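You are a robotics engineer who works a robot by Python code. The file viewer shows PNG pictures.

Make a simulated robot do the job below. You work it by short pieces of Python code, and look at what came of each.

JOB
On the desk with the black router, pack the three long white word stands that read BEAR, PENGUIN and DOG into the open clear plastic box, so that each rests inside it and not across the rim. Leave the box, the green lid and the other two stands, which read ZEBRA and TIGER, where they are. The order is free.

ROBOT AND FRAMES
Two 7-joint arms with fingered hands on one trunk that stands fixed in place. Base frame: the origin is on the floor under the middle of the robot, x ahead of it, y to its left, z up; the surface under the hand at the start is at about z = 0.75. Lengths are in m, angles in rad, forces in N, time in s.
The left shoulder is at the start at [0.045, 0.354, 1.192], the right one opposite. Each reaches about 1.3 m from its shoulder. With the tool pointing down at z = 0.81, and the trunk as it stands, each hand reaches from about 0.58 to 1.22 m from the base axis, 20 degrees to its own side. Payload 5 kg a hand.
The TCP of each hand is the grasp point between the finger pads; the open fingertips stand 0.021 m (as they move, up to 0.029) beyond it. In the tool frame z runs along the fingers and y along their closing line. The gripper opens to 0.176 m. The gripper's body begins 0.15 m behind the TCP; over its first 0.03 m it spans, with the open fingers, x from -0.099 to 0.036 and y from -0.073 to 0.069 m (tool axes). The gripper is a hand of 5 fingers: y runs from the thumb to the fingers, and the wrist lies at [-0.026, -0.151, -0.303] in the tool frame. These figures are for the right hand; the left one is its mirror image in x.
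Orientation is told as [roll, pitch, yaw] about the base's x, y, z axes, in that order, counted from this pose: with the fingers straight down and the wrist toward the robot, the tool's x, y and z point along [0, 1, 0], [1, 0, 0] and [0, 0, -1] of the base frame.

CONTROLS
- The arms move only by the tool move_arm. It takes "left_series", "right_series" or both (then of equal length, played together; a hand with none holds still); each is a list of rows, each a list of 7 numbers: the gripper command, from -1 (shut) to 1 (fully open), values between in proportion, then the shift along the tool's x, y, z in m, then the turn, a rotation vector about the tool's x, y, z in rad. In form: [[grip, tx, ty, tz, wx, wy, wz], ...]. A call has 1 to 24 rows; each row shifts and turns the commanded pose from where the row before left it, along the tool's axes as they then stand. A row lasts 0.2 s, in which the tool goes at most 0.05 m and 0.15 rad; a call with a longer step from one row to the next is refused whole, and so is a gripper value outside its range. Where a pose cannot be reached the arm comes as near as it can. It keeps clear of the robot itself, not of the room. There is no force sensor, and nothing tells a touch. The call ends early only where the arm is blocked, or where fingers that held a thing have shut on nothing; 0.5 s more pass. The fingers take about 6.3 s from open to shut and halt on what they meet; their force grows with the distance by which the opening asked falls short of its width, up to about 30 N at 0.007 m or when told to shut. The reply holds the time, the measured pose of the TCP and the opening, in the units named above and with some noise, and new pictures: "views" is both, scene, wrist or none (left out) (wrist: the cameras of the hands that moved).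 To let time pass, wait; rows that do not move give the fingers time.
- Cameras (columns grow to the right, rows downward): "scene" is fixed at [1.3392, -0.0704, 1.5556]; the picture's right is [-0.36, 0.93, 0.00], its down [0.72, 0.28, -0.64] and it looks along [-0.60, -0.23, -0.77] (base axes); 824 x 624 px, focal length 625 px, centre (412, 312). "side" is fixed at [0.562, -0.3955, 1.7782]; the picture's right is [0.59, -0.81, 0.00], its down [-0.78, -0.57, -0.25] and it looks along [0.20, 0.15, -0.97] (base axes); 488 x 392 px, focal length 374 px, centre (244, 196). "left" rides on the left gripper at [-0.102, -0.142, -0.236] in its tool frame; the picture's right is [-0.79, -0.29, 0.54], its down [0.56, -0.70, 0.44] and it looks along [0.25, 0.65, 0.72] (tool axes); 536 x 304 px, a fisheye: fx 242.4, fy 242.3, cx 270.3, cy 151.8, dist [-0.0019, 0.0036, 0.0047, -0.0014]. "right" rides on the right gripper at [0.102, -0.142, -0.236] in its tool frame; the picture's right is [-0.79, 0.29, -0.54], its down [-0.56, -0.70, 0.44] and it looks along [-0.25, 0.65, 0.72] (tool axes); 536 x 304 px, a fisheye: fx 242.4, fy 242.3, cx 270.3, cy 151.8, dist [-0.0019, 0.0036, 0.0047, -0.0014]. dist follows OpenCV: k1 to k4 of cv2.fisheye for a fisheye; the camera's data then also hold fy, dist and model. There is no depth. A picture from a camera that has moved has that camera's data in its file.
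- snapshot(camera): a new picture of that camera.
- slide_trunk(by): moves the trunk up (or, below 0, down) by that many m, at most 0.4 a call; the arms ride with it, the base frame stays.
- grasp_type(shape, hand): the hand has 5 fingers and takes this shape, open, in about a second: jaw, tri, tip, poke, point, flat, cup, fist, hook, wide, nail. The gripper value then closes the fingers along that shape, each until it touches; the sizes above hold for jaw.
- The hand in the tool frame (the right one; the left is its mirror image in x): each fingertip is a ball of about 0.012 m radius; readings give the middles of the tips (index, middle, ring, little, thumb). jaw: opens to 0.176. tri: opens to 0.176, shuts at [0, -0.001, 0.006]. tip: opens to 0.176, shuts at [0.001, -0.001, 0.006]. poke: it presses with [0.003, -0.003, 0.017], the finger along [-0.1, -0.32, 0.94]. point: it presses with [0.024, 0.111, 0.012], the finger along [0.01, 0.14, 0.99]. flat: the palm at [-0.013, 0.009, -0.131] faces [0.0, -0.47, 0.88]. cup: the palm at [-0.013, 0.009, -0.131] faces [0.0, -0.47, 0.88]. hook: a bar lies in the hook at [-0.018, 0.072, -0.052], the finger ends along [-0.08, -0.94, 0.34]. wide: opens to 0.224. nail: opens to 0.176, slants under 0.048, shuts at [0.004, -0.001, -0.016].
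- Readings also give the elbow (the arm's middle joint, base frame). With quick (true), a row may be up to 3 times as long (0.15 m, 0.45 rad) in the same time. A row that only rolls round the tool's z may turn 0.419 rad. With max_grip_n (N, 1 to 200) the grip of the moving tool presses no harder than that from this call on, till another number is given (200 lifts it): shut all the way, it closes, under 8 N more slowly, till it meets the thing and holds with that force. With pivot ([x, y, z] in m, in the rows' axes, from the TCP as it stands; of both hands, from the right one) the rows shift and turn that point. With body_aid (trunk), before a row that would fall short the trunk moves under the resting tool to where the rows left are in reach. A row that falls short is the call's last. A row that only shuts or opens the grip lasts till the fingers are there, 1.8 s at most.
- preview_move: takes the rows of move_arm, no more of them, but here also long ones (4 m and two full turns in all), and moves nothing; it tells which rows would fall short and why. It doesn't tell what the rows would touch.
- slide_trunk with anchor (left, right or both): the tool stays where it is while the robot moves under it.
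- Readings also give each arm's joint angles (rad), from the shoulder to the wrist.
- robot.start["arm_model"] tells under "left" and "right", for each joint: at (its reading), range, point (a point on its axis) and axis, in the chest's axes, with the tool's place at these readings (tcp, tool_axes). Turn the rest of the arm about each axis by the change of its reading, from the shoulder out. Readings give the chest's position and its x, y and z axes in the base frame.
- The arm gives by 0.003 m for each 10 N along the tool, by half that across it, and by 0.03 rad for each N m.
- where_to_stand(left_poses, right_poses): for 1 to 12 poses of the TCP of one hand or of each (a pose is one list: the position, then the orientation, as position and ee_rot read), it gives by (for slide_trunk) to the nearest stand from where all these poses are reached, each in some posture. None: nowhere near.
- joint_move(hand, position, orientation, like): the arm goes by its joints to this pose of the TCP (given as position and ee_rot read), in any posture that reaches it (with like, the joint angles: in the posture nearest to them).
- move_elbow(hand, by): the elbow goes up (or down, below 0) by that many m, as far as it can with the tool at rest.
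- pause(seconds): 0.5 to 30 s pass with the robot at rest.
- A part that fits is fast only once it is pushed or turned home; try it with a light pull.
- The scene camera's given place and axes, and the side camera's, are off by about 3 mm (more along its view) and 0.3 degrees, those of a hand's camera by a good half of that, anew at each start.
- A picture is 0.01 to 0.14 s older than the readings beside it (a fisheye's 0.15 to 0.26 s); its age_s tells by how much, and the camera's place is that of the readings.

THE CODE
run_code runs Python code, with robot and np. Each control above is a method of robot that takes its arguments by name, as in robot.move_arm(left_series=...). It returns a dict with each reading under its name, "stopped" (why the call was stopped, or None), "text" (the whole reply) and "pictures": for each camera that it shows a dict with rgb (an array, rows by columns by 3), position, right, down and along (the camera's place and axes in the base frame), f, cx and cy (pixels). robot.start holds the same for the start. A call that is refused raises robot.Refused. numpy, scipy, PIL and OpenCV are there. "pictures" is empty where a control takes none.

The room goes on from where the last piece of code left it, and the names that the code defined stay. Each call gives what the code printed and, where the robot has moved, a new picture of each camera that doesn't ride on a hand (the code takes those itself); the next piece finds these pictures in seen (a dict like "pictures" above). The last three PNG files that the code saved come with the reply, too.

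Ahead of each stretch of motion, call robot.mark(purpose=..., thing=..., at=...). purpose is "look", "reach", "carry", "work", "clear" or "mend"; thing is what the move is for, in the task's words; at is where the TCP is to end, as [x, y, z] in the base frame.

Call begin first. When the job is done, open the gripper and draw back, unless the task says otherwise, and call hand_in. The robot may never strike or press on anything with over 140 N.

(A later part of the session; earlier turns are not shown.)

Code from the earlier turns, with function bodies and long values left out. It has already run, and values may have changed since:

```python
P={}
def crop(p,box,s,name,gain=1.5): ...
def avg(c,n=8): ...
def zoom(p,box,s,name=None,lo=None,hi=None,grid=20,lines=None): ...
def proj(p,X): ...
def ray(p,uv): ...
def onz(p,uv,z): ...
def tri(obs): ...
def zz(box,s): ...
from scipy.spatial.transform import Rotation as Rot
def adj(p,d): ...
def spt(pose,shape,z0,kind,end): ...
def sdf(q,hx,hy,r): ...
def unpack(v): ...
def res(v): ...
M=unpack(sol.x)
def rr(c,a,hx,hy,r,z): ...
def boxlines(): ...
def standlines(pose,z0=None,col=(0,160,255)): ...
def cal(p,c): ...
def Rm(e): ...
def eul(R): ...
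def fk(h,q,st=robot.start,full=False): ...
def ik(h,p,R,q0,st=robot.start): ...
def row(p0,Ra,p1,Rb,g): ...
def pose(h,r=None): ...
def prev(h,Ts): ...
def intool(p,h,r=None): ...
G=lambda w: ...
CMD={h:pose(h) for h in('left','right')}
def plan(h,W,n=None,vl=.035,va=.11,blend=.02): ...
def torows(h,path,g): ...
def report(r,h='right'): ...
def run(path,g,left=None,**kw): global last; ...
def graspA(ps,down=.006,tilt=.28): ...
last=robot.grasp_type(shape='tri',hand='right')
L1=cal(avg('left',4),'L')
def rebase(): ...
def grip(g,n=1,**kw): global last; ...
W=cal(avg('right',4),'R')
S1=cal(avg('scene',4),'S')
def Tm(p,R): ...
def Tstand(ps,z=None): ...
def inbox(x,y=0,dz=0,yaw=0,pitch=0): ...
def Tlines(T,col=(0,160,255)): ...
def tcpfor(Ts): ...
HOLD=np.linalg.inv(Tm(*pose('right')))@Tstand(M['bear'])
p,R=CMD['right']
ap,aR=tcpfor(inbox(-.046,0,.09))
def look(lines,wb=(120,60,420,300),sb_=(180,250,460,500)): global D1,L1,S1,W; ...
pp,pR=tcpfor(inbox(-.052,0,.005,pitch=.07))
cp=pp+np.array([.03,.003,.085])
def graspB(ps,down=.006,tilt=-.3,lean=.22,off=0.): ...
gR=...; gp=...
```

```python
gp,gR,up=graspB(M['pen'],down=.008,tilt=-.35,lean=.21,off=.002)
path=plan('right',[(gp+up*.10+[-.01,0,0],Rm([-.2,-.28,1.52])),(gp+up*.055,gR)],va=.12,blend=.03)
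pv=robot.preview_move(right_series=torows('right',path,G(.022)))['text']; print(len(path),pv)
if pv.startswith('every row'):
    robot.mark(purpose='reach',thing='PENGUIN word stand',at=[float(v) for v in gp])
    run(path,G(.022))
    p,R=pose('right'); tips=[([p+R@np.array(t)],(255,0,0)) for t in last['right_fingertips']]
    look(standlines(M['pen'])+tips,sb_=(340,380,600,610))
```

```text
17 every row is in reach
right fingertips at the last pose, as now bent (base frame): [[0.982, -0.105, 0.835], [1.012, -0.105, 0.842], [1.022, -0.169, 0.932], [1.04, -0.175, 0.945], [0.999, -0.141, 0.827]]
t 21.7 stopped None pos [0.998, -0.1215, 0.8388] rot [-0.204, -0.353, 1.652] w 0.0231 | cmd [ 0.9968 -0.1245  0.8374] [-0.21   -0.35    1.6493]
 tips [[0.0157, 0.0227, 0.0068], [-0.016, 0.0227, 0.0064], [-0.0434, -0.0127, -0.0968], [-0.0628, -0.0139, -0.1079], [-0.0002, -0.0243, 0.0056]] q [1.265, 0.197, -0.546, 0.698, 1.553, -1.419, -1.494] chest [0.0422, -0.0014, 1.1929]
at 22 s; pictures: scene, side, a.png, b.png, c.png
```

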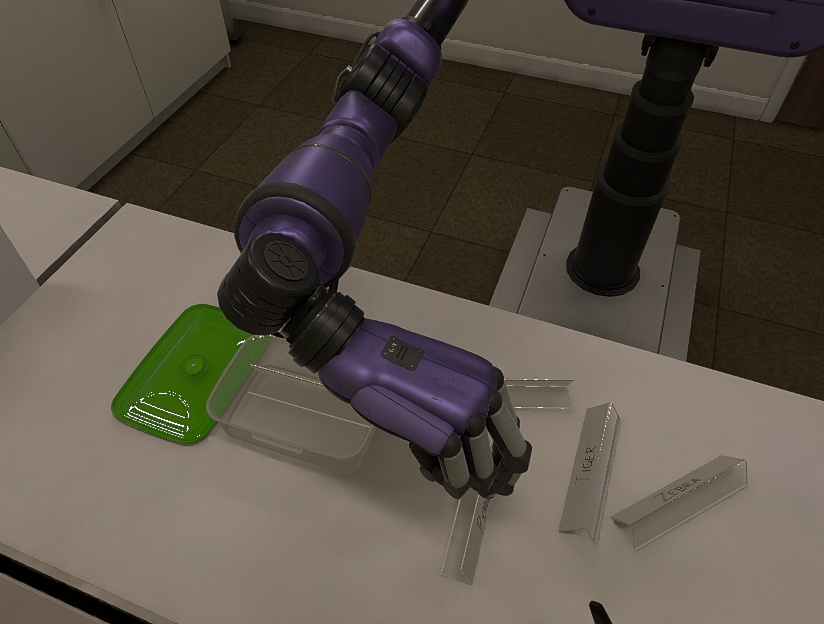

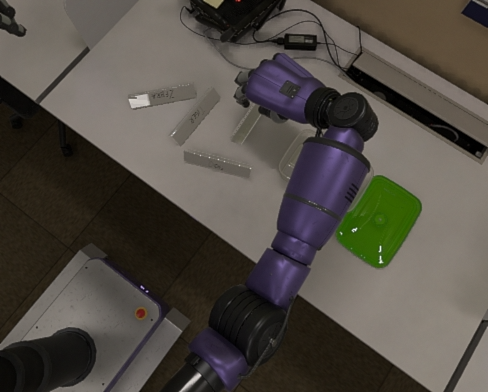

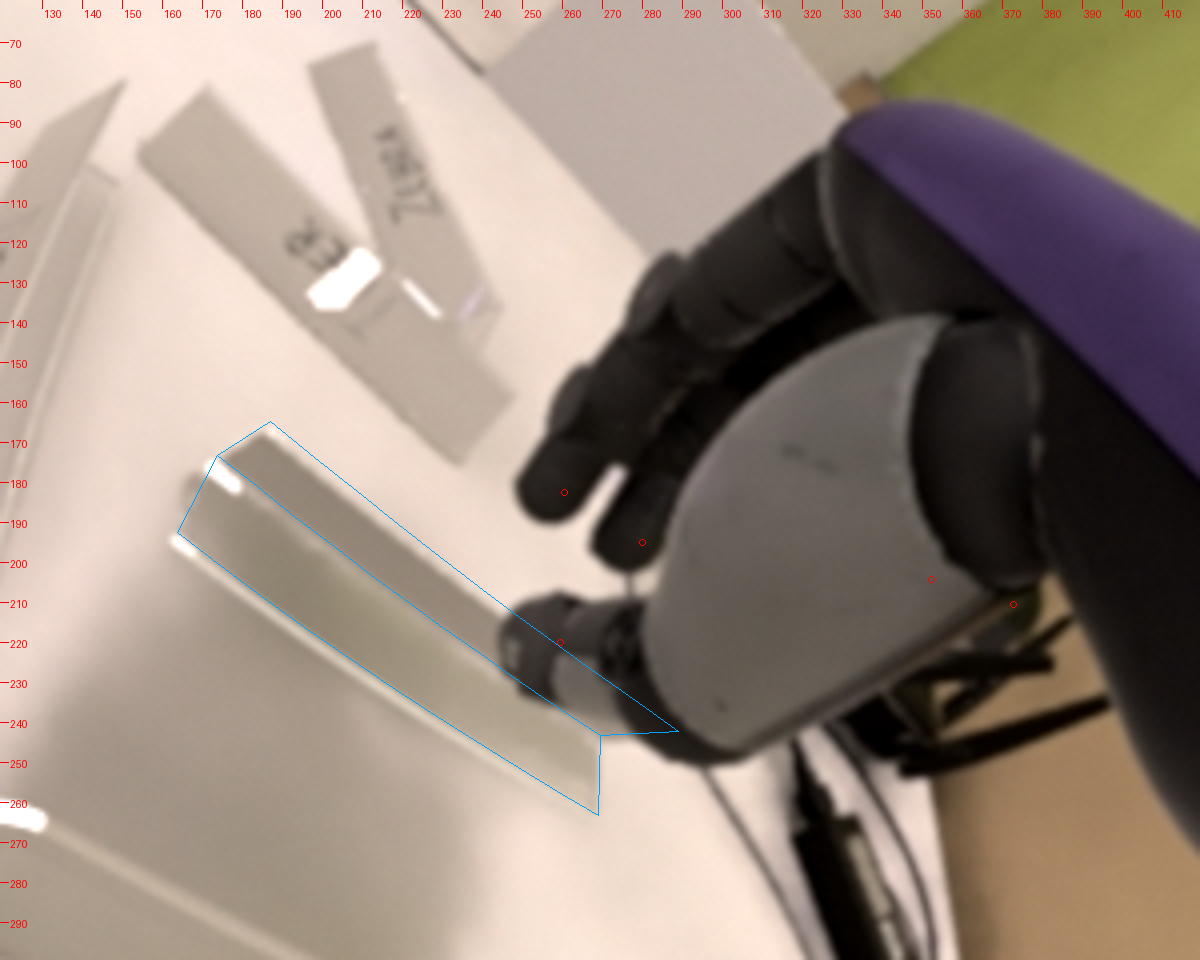

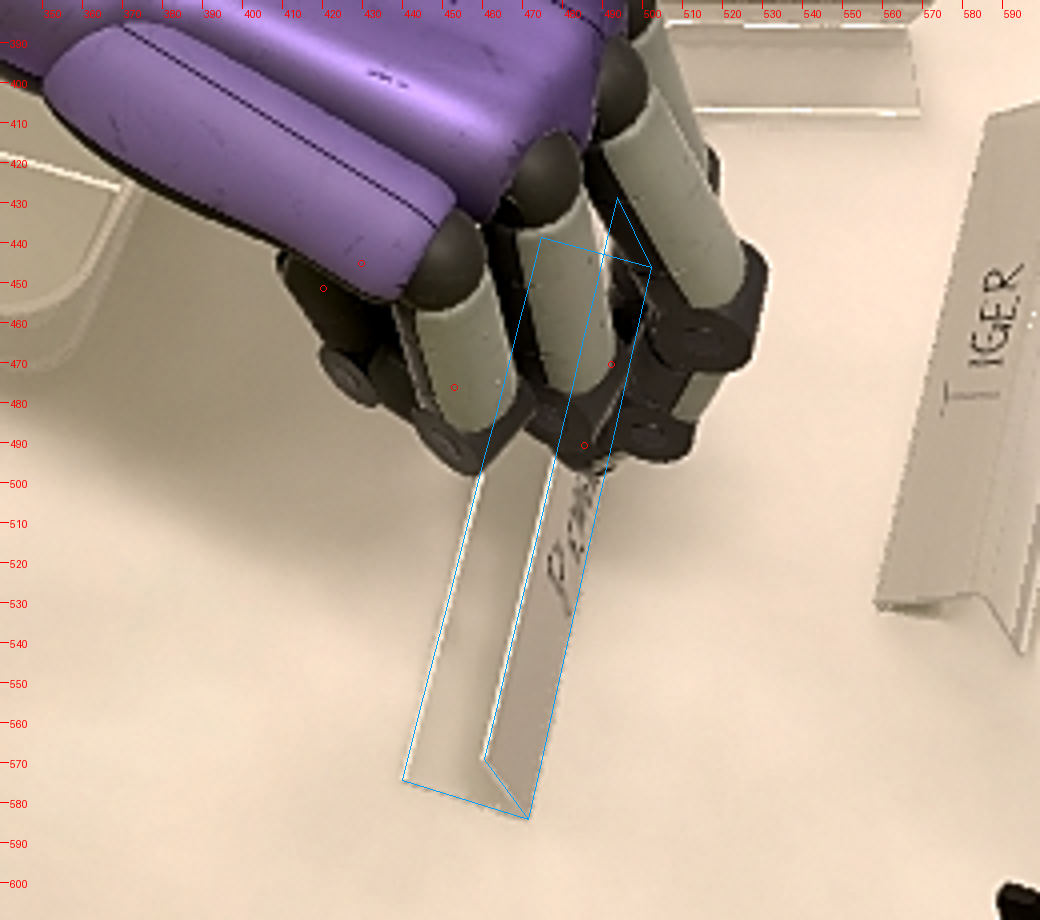

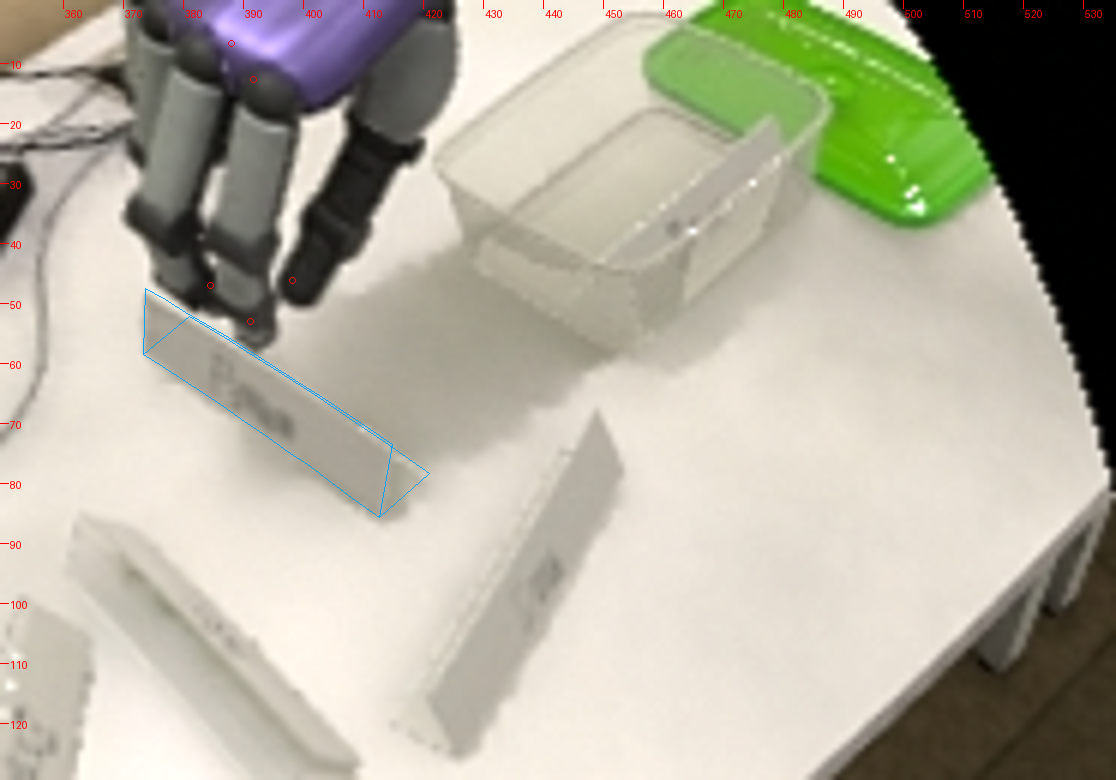

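```python
def avg(c,n=8):
    ps=[robot.snapshot(camera=c)['pictures'][c] for _ in range(n)]
    p=dict(ps[-1]); p['rgb']=np.mean([q['rgb'].astype(float) for q in ps],0)
    for k in('position','right','down','along'): p[k]=np.mean([q[k] for q in ps],0)
    p['sd']=np.std([q['position'] for q in ps],0)
    return p
def Tcam(p): return Tm(p['position'],Rot.from_matrix(np.c_[p['right'],p['down'],p['along']]).as_matrix())
TC=np.linalg.inv(Tm(*pose('right',robot.start)))@Tcam(P['right'])
def meas(n=6):
    w=avg('right',n); T=Tcam(w)@np.linalg.inv(TC); print('meas',T[:3,3],eul(T[:3,:3]),'sd',w['sd']); return T[:3,3],T[:3,:3]
m=meas()
CMD['right']=((m[0]+pose('right')[0]+CMD['right'][0])/3,CMD['right'][1])
robot.mark(purpose='reach',thing='PENGUIN word stand',at=[float(v) for v in gp])
run(plan('right',[(gp,gR)],n=6),G(.022))
grip(-1,1,max_grip_n=15)
m=meas()
look(standlines(M['pen']),sb_=(340,380,600,610))
```

```text
meas [ 0.9957 -0.1243  0.8378] [-0.206  -0.3532  1.6526] sd [0. 0. 0.]
t 23.1 stopped None pos [0.9947, -0.1045, 0.7855] rot [-0.205, -0.35, 1.65] w 0.0231 | cmd [ 0.9952 -0.1047  0.7862] [-0.21   -0.35    1.6493]
 tips [[0.0157, 0.0227, 0.0068], [-0.016, 0.0227, 0.0064], [-0.0434, -0.0127, -0.0968], [-0.0628, -0.0139, -0.1079], [-0.0002, -0.0243, 0.0056]] q [1.227, 0.164, -0.543, 0.654, 1.532, -1.375, -1.553] chest [0.0422, -0.0013, 1.1929]
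t 25.0 stopped None pos [0.9945, -0.1044, 0.7858] rot [-0.205, -0.35, 1.652] w 0.0012 | cmd [ 0.9952 -0.1047  0.7862] [-0.21   -0.35    1.6493]
 tips [[0.0149, 0.011, 0.0066], [-0.0159, 0.0108, 0.0054], [-0.0426, -0.012, -0.1067], [-0.0626, -0.0121, -0.1176], [0.0001, -0.0131, 0.004]] q [1.227, 0.164, -0.543, 0.656, 1.532, -1.375, -1.552] chest [0.0421, -0.0013, 1.1929]
meas [ 0.9928 -0.1056  0.7866] [-0.2056 -0.3506  1.6518] sd [0. 0. 0.]
at 25 s; pictures: scene, side, a.png, b.png, c.png
```

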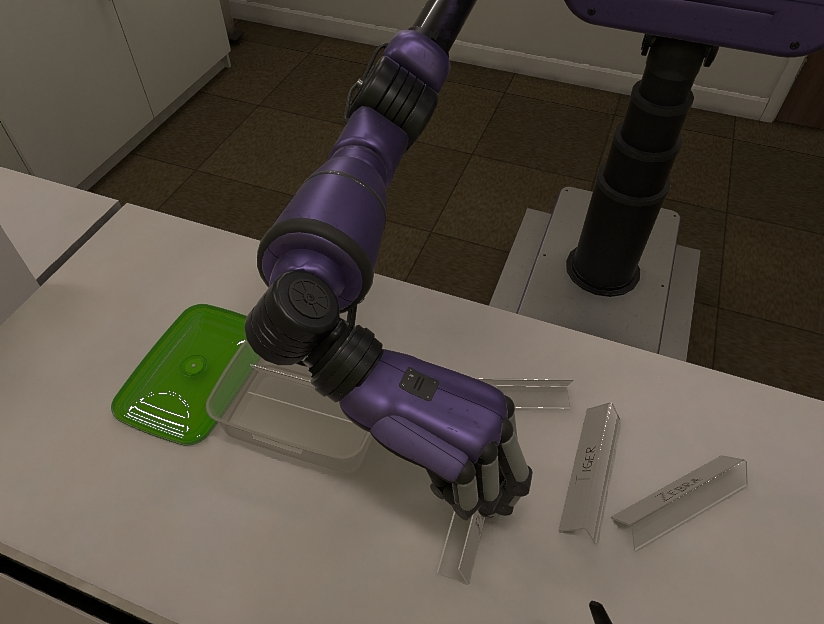

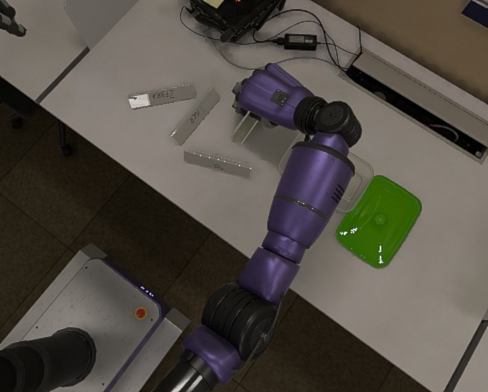

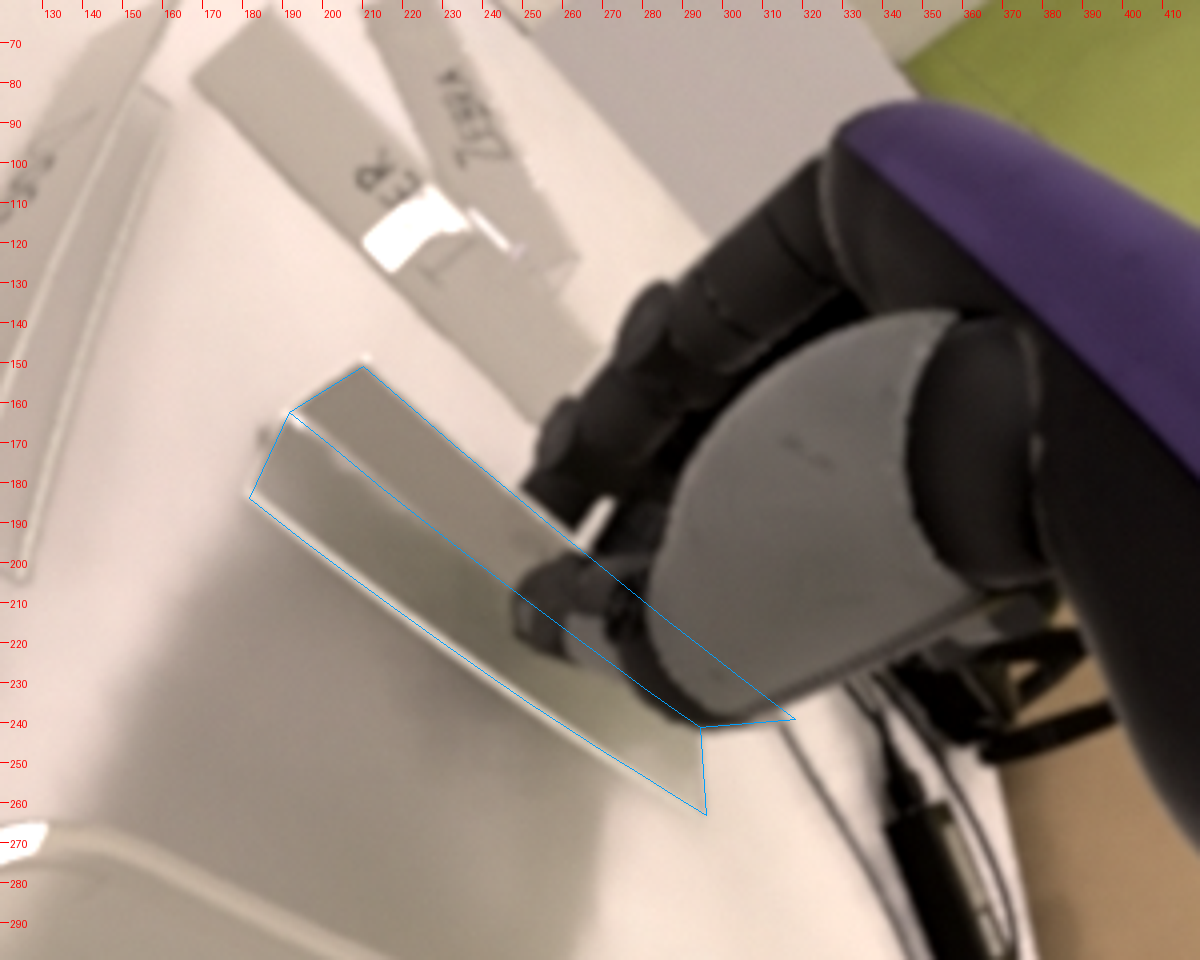

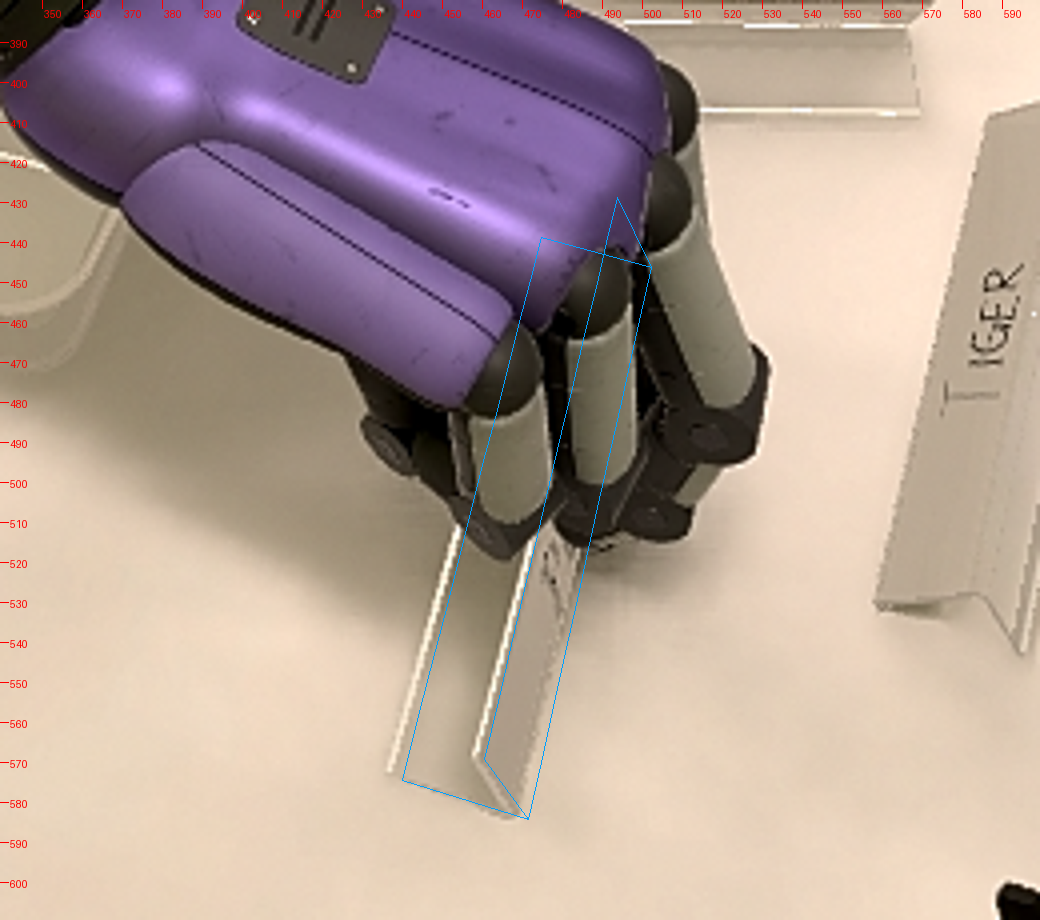

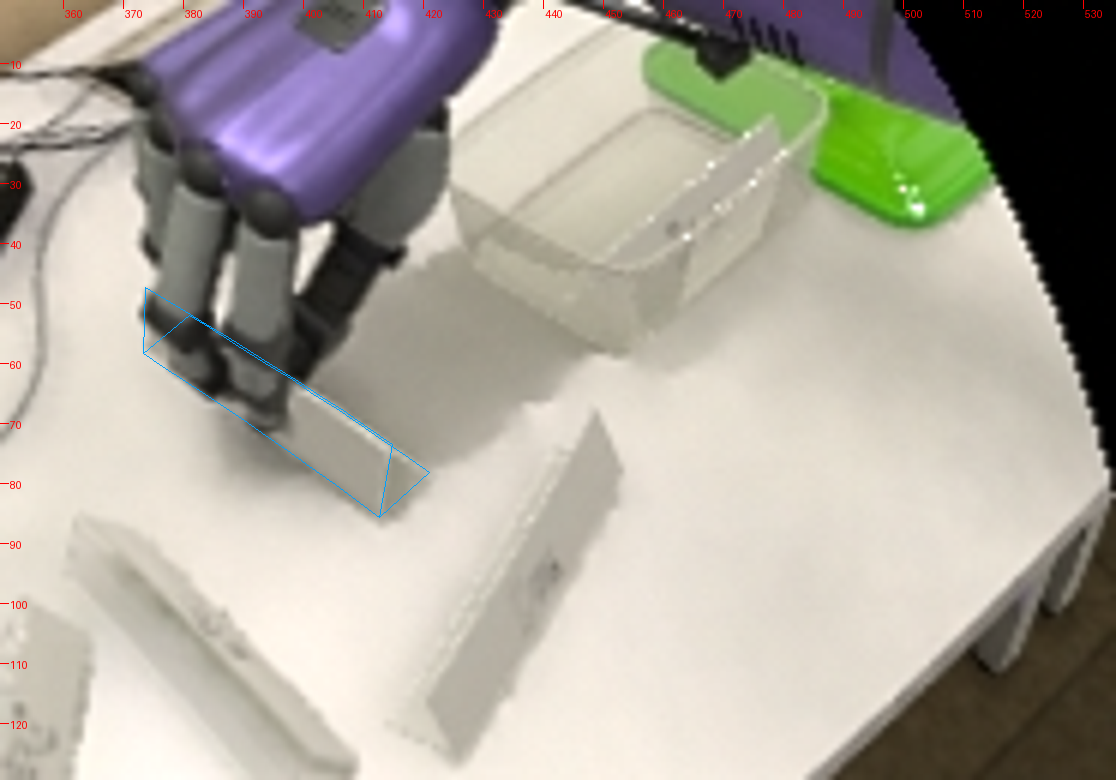

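```python
Tp=Tstand(M['pen']+[0,-.002,-.008])@Tm([0,0,0],Rot.from_euler('y',-.05).as_matrix())
HOLD=np.linalg.inv(Tm(*pose('right')))@Tp
pp,pR=tcpfor(inbox(.046,0,.007,yaw=np.pi,pitch=.07)); print(pp,eul(pR))
p,R=CMD['right']; ap,aR=tcpfor(inbox(.036,0,.092,yaw=np.pi,pitch=.03))
path=plan('right',[(p+[0,-.015,.09],Rot.from_euler('z',-.08).as_matrix()@R),(ap+[0,.07,.025],Rot.from_euler('z',.3).as_matrix()@aR),(ap,aR)],vl=.03,va=.12)
pv=robot.preview_move(right_series=torows('right',path,-1))['text']; print(len(path),pv)
if pv.startswith('every row'):
    robot.mark(purpose='carry',thing='PENGUIN word stand',at=[float(v) for v in pp])
    run(path,-1)
    look(boxlines()+Tlines(Tm(*pose('right'))@HOLD))
```

```text
[ 0.9854 -0.3787  0.7912] [-0.2064 -0.47    0.0528]
19 every row is in reach
right fingertips at the last pose, as now bent (base frame): [[0.99, -0.366, 0.872], [0.989, -0.396, 0.879], [0.919, -0.403, 0.975], [0.914, -0.42, 0.989], [0.966, -0.381, 0.868]]
t 29.4 stopped None pos [0.9769, -0.3798, 0.877] rot [-0.204, -0.429, 0.056] w 0.0011 | cmd [ 0.9767 -0.3791  0.8768] [-0.2059 -0.43    0.0526]
 tips [[0.0149, 0.011, 0.0066], [-0.0159, 0.0108, 0.0054], [-0.0436, -0.008, -0.115], [-0.0649, -0.0089, -0.1242], [0.0001, -0.0131, 0.004]] q [0.782, 0.464, -0.445, 1.791, 0.106, -1.269, 0.414] chest [0.0419, -0.0014, 1.1927]
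at 29 s; pictures: scene, side, a.png, b.png, c.png
```

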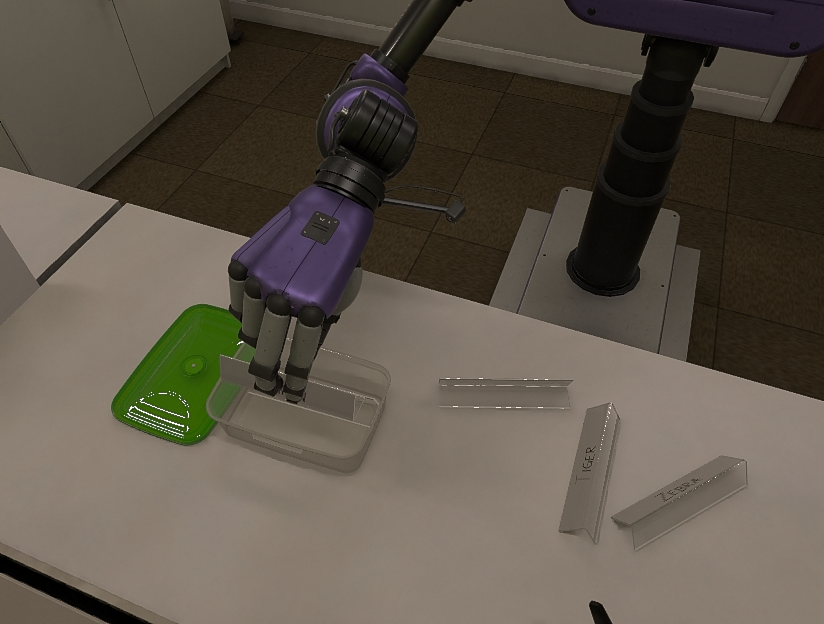

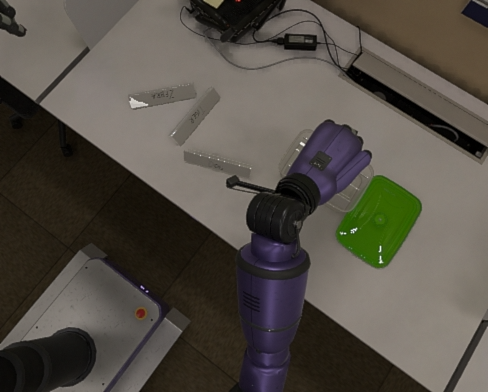

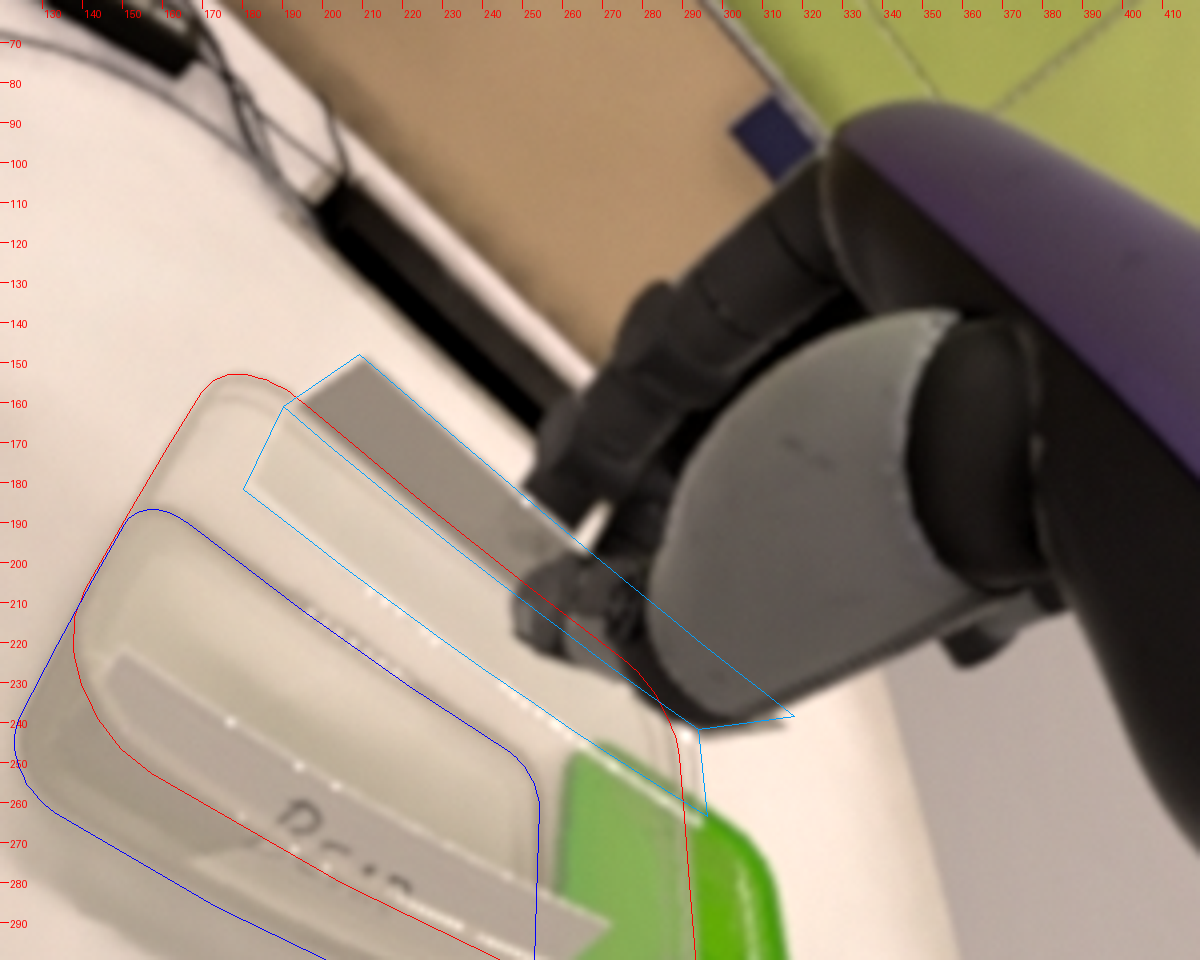

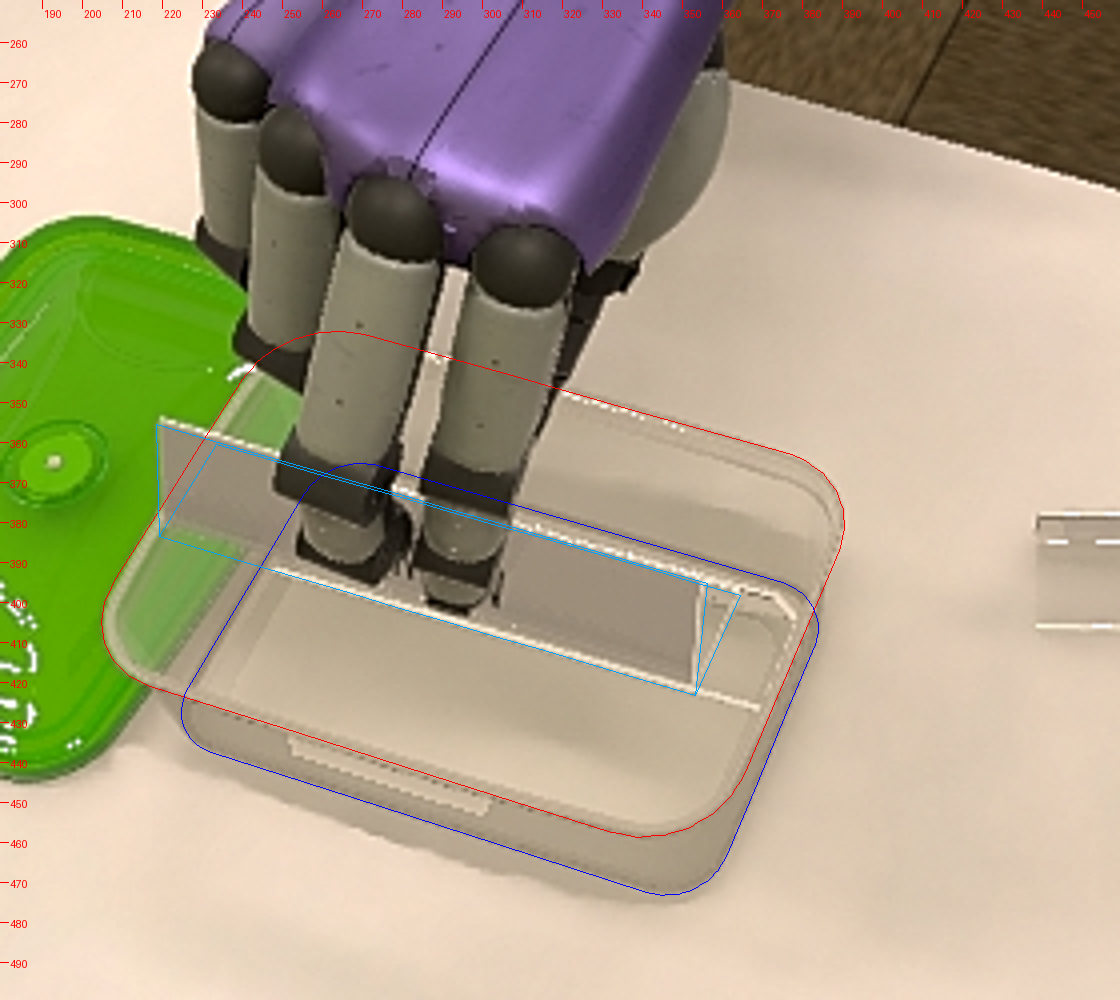

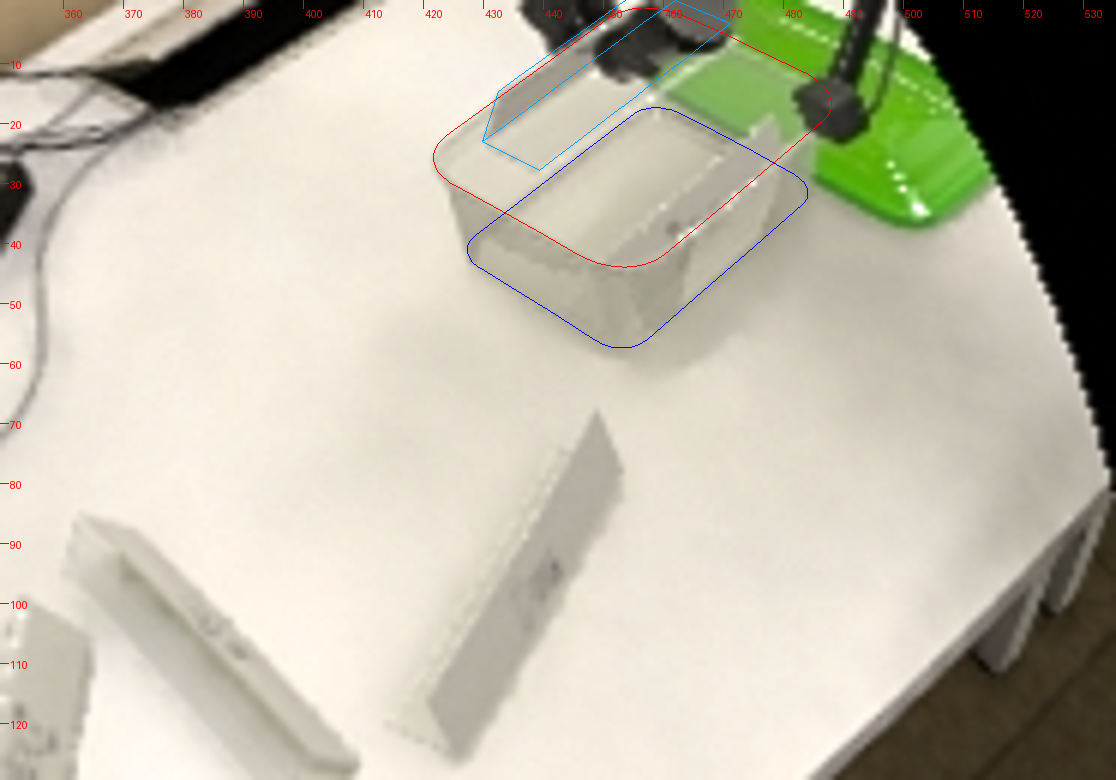

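```python
pr={'right_position':[0.9945,-0.1044,0.7858],'right_ee_rot':[-0.205,-0.35,1.652]}
Sa,Sb,La,Wb=intool(S1,'right',pr),intool(S1,'right'),intool(L1,'right',pr),intool(W,'right')
f1,f2,f3,f4=zz((340,380),4),zz((180,250),4),zz((350,0),6),zz((120,60),4)
print('mD',tri([(Sa,f1(657,500)),(Sb,f2(345,545)),(La,f3(190,360))]))
print('mP',tri([(Sa,f1(720,410)),(Sb,f2(330,475)),(La,f3(178,310))]))
print('iD',tri([(Sb,f2(457,550)),(La,f3(257,395)),(Wb,f4(585,450))]))
print('iP',tri([(Sb,f2(468,470)),(La,f3(258,345)),(Wb,f4(678,345))]))
print('tIP',tri([(La,f3(318,335)),(Wb,f4(558,610))]))
print('tMP',tri([(La,f3(362,250)),(Wb,f4(680,630))]))
HAND={'m':[([-.016,.011,.006],.012),([-.018,.037,-.012],.014),([-.02,.06,-.05],.016)],'i':[([.015,.011,.0066],.012),([.017,.03,-.016],.014),([.02,.047,-.058],.016)],'t':[([0,-.013,.005],.013),([.003,-.031,-.03],.017),([.006,-.052,-.08],.02),([.012,-.05,-.115],.03)]}
def handpts(p,R,op=0.):
    Ti=np.linalg.inv(Tstand(M['box'])); out={}
    for k,ch in HAND.items():
        pts=[]
        for (a,ra),(b,rb_) in zip(ch[:-1],ch[1:]):
            for t in np.linspace(0,1,12):
                q=np.array(a)*(1-t)+np.array(b)*t; q[1]+=(-1 if k=='t' else 1)*op/2*max(0,1+q[2]/.13)
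                pts.append(np.r_[(Ti@np.r_[p+R@q,1])[:3],ra*(1-t)+rb_*t])
        out[k]=np.array(pts)
    return out
def clear(p,R,op,edges):
    H=np.concatenate(list(handpts(p,R,op).values()))
    return {k:round(float(np.min(np.hypot(H[:,0]-e[0],H[:,2]-e[1])-H[:,3])),4) for k,e in edges.items()}
E={'near':(-.075,.07),'far':(.075,.07),'bear':(-.034,.046)}
for x in(.044,.048,.052):
    for pit in(0,.07,.14):
        print(x,pit,clear(*tcpfor(inbox(x,0,.004+.04*pit,yaw=np.pi,pitch=pit)),.013,E))
```

```text
mD (array([-0.0166,  0.0379, -0.0094]), [array([ 1.1, -0.2]), array([-2.4, -0.7]), array([1. , 0.3])])
mP (array([-0.0148,  0.0631, -0.0534]), [array([-0.7, -0.7]), array([ 0.1, -0.5]), array([-0.4,  0.4])])
iD (array([ 0.0193,  0.0265, -0.0147]), [array([0.3, 2.4]), array([ 0., -1.]), array([-0.1,  0.2])])
iP (array([ 0.0213,  0.0418, -0.057 ]), [array([1.6, 2.5]), array([-0.6, -1.3]), array([-0.7,  0.5])])
tIP (array([ 0.0104, -0.0282, -0.0239]), [array([0.4, 0.6]), array([2.2, 0.3])])
tMP (array([ 0.0074, -0.047 , -0.0768]), [array([-0.1, -0.1]), array([-0.4, -0.1])])
0.044 0 {'near': 0.0111, 'far': -0.0038, 'bear': 0.0004}
0.044 0.07 {'near': 0.0042, 'far': 0.0014, 'bear': -0.0035}
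0.044 0.14 {'near': -0.0027, 'far': 0.0069, 'bear': -0.0072}
0.048 0 {'near': 0.0144, 'far': -0.0075, 'bear': 0.003}
0.048 0.07 {'near': 0.0074, 'far': -0.0025, 'bear': -0.0011}
0.048 0.14 {'near': 0.0003, 'far': 0.0031, 'bear': -0.0051}
0.052 0 {'near': 0.0177, 'far': -0.0114, 'bear': 0.0057}
0.052 0.07 {'near': 0.0105, 'far': -0.0063, 'bear': 0.0014}
0.052 0.14 {'near': 0.0033, 'far': -0.0004, 'bear': -0.0027}
at 29 s; pictures: none, as the robot has not moved
```

```python
HAND['t']=[([0,-.013,.005],.013),([.003,-.029,-.027],.017),([.006,-.048,-.078],.02),([.012,-.05,-.115],.03)]
HAND['m']=[([-.016,.011,.006],.012),([-.017,.037,-.010],.014),([-.018,.062,-.052],.016)]
pp,pR=tcpfor(inbox(.045,.001,.008,yaw=np.pi,pitch=.07)); print(clear(pp,pR,.012,E))
robot.mark(purpose='carry',thing='PENGUIN word stand',at=[float(v) for v in pp])
run(plan('right',[(pp,pR)],n=7),-1)
cp=pp+np.array([-.03,.004,.085])
robot.mark(purpose='clear',thing='PENGUIN word stand',at=[float(v) for v in cp])
grip(G(.012))
run(plan('right',[(cp,Rm([-.19,-.38,.06]))],n=5),G(.012))
look(boxlines()+Tlines(inbox(-.052,0,.003))+Tlines(inbox(.045,0,.003,yaw=np.pi)))
```

```text
{'near': 0.0088, 'far': -0.0004, 'bear': -0.0006}
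t 31.2 stopped None pos [0.9858, -0.3774, 0.7907] rot [-0.209, -0.47, 0.059] w 0.0009 | cmd [ 0.9843 -0.3778  0.7922] [-0.2064 -0.47    0.0528]
 tips [[0.0149, 0.011, 0.0066], [-0.0159, 0.0108, 0.0054], [-0.0439, -0.0078, -0.1142], [-0.0649, -0.0089, -0.1242], [0.0001, -0.0131, 0.004]] q [0.675, 0.457, -0.469, 1.728, -0.003, -1.089, 0.483] chest [0.0417, 0.0004, 1.1922]
t 32.5 stopped None pos [0.9836, -0.3782, 0.7912] rot [-0.207, -0.47, 0.059] w 0.012 | cmd [ 0.9843 -0.3778  0.7922] [-0.2064 -0.47    0.0528]
 tips [[0.0147, 0.019, 0.0072], [-0.016, 0.0174, 0.0053], [-0.0427, -0.0133, -0.1031], [-0.0648, -0.0122, -0.1167], [0.0, -0.019, 0.0055]] q [0.677, 0.457, -0.469, 1.728, -0.002, -1.091, 0.483] chest [0.0415, 0.0004, 1.1923]
t 34.0 stopped None pos [0.9522, -0.3743, 0.8752] rot [-0.188, -0.374, 0.06] w 0.0108 | cmd [ 0.9543 -0.3738  0.8772] [-0.19 -0.38  0.06]
 tips [[0.0159, 0.0187, 0.0068], [-0.0153, 0.0184, 0.0067], [-0.0431, -0.0123, -0.0969], [-0.0629, -0.0148, -0.1083], [-0.0003, -0.0203, 0.0067]] q [0.785, 0.471, -0.436, 1.827, 0.159, -1.346, 0.4] chest [0.0417, 0.0005, 1.1923]
at 34 s; pictures: scene, side, a.png, b.png, c.png
```

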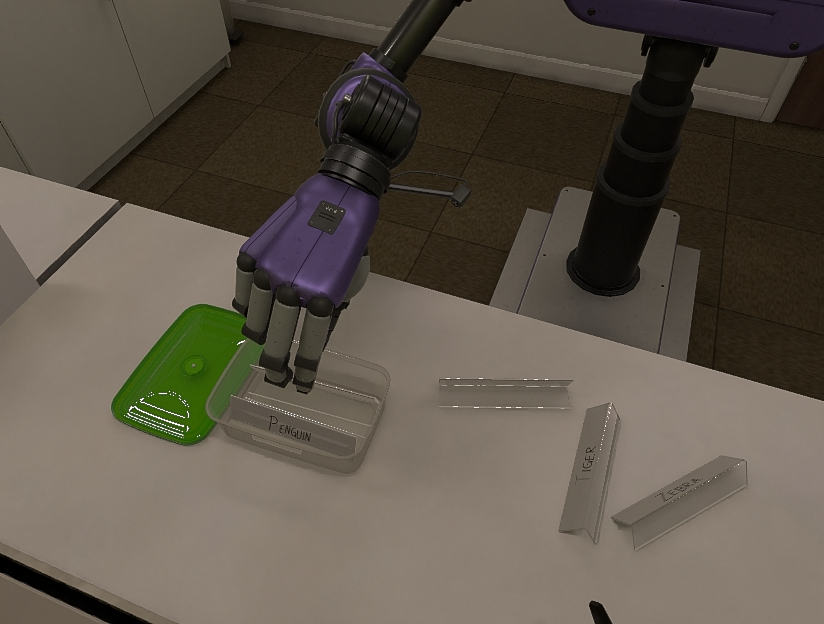

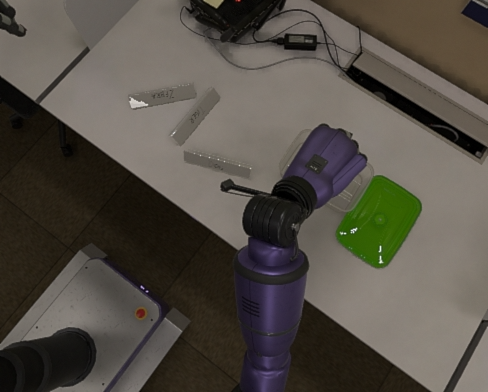

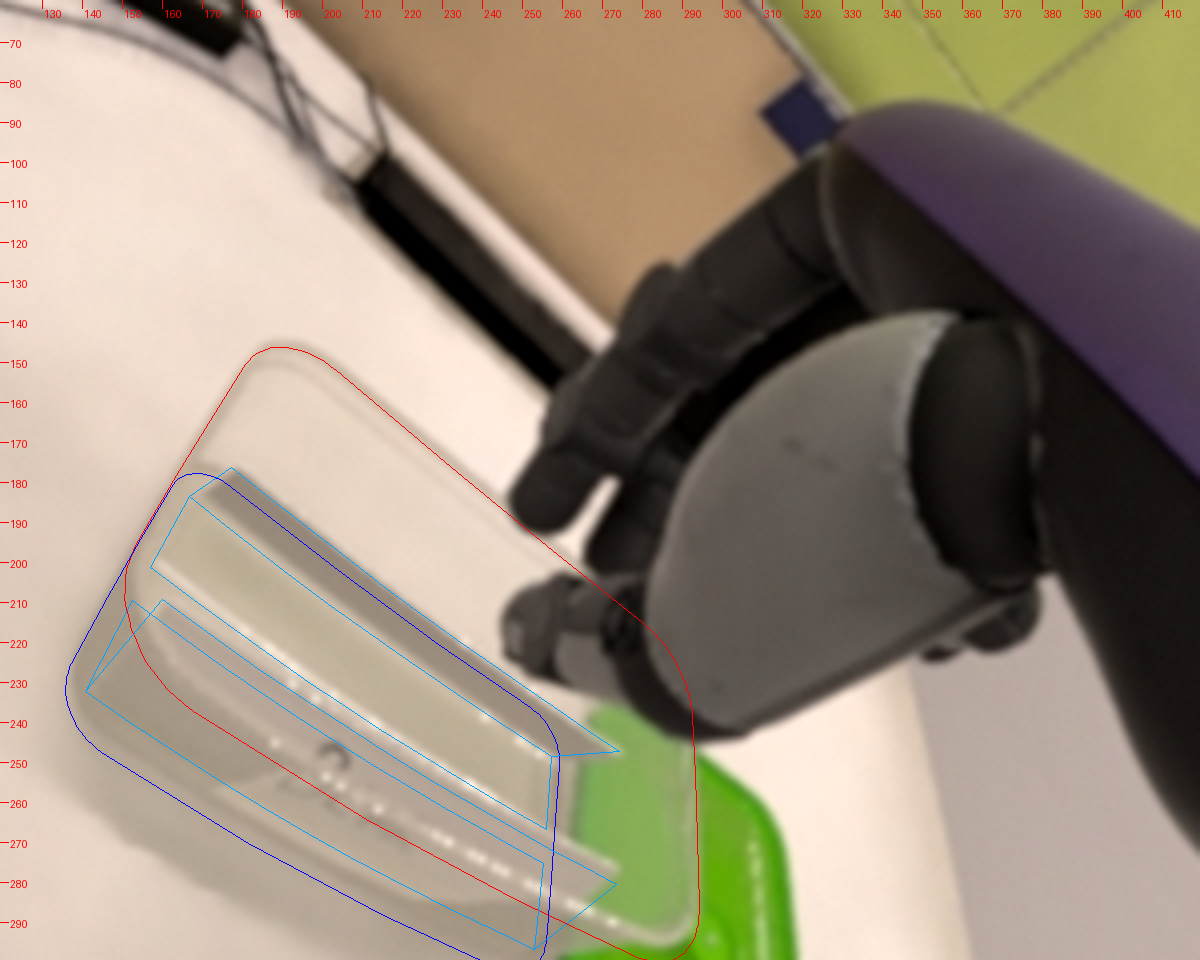

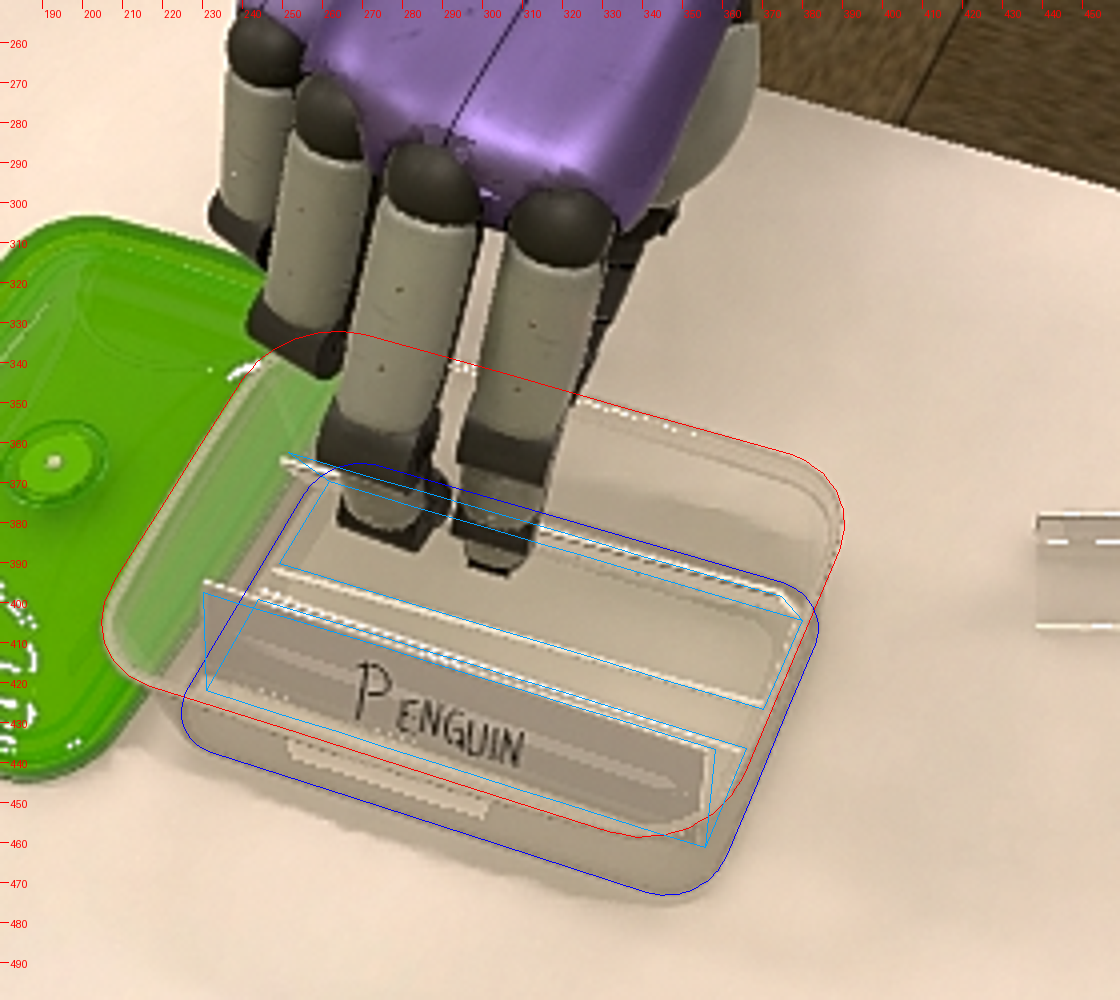

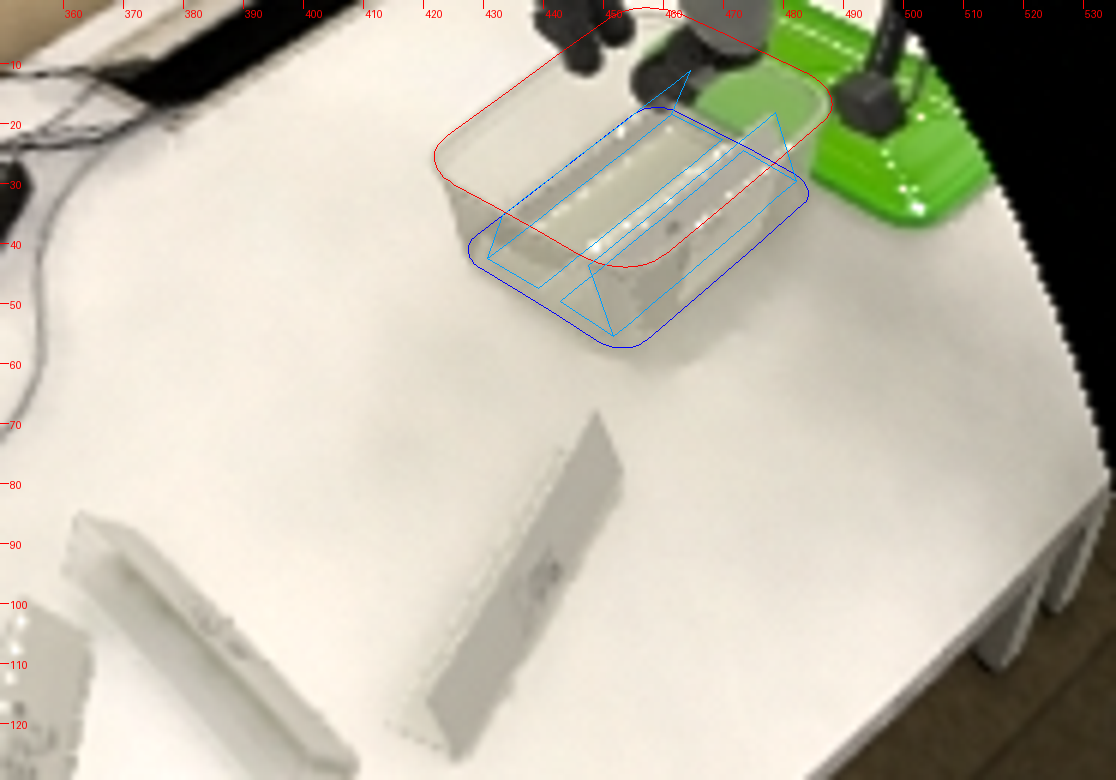

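```python
gp,gR,up=graspA(M['dog'],down=.001,tilt=.33)
path=plan('right',[(gp+up*.11+[.01,-.02,0],Rm([-.02,.26,.32])),(gp+up*.055,gR)],blend=.03)
pv=robot.preview_move(right_series=torows('right',path,G(.022)))['text']; print(len(path),pv)
if pv.startswith('every row'):
    robot.mark(purpose='reach',thing='DOG word stand',at=[float(v) for v in gp])
    run(path,G(.022))
    ln=boxlines()+Tlines(inbox(-.052,0,.003))+Tlines(inbox(.045,0,.003,yaw=np.pi))+standlines(M['dog'])
    look(ln)
    zoom(S1,(190,320,410,490),6,'b.png',lo=50,hi=160,grid=10)
    zoom(D1,(265,115,395,225),9,'c.png',lo=70,hi=170,grid=10)
```

```text
12 every row is in reach
right fingertips at the last pose, as now bent (base frame): [[0.841, -0.095, 0.831], [0.851, -0.124, 0.832], [0.865, -0.148, 0.94], [0.873, -0.167, 0.951], [0.812, -0.122, 0.845]]
t 36.9 stopped None pos [0.8331, -0.1155, 0.8443] rot [-0.001, 0.332, 0.352] w 0.0197 | cmd [ 0.832  -0.1146  0.844 ] [0.     0.33   0.3526]
 tips [[0.0162, 0.0227, 0.0072], [-0.015, 0.023, 0.0065], [-0.0431, -0.0123, -0.0969], [-0.0629, -0.0148, -0.1083], [0.001, -0.0241, 0.0059]] q [1.182, 0.237, -0.787, 1.459, 0.775, -1.794, 0.442] chest [0.0418, 0.0007, 1.1921]
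at 37 s; pictures: scene, side, a.png, b.png, c.png
```

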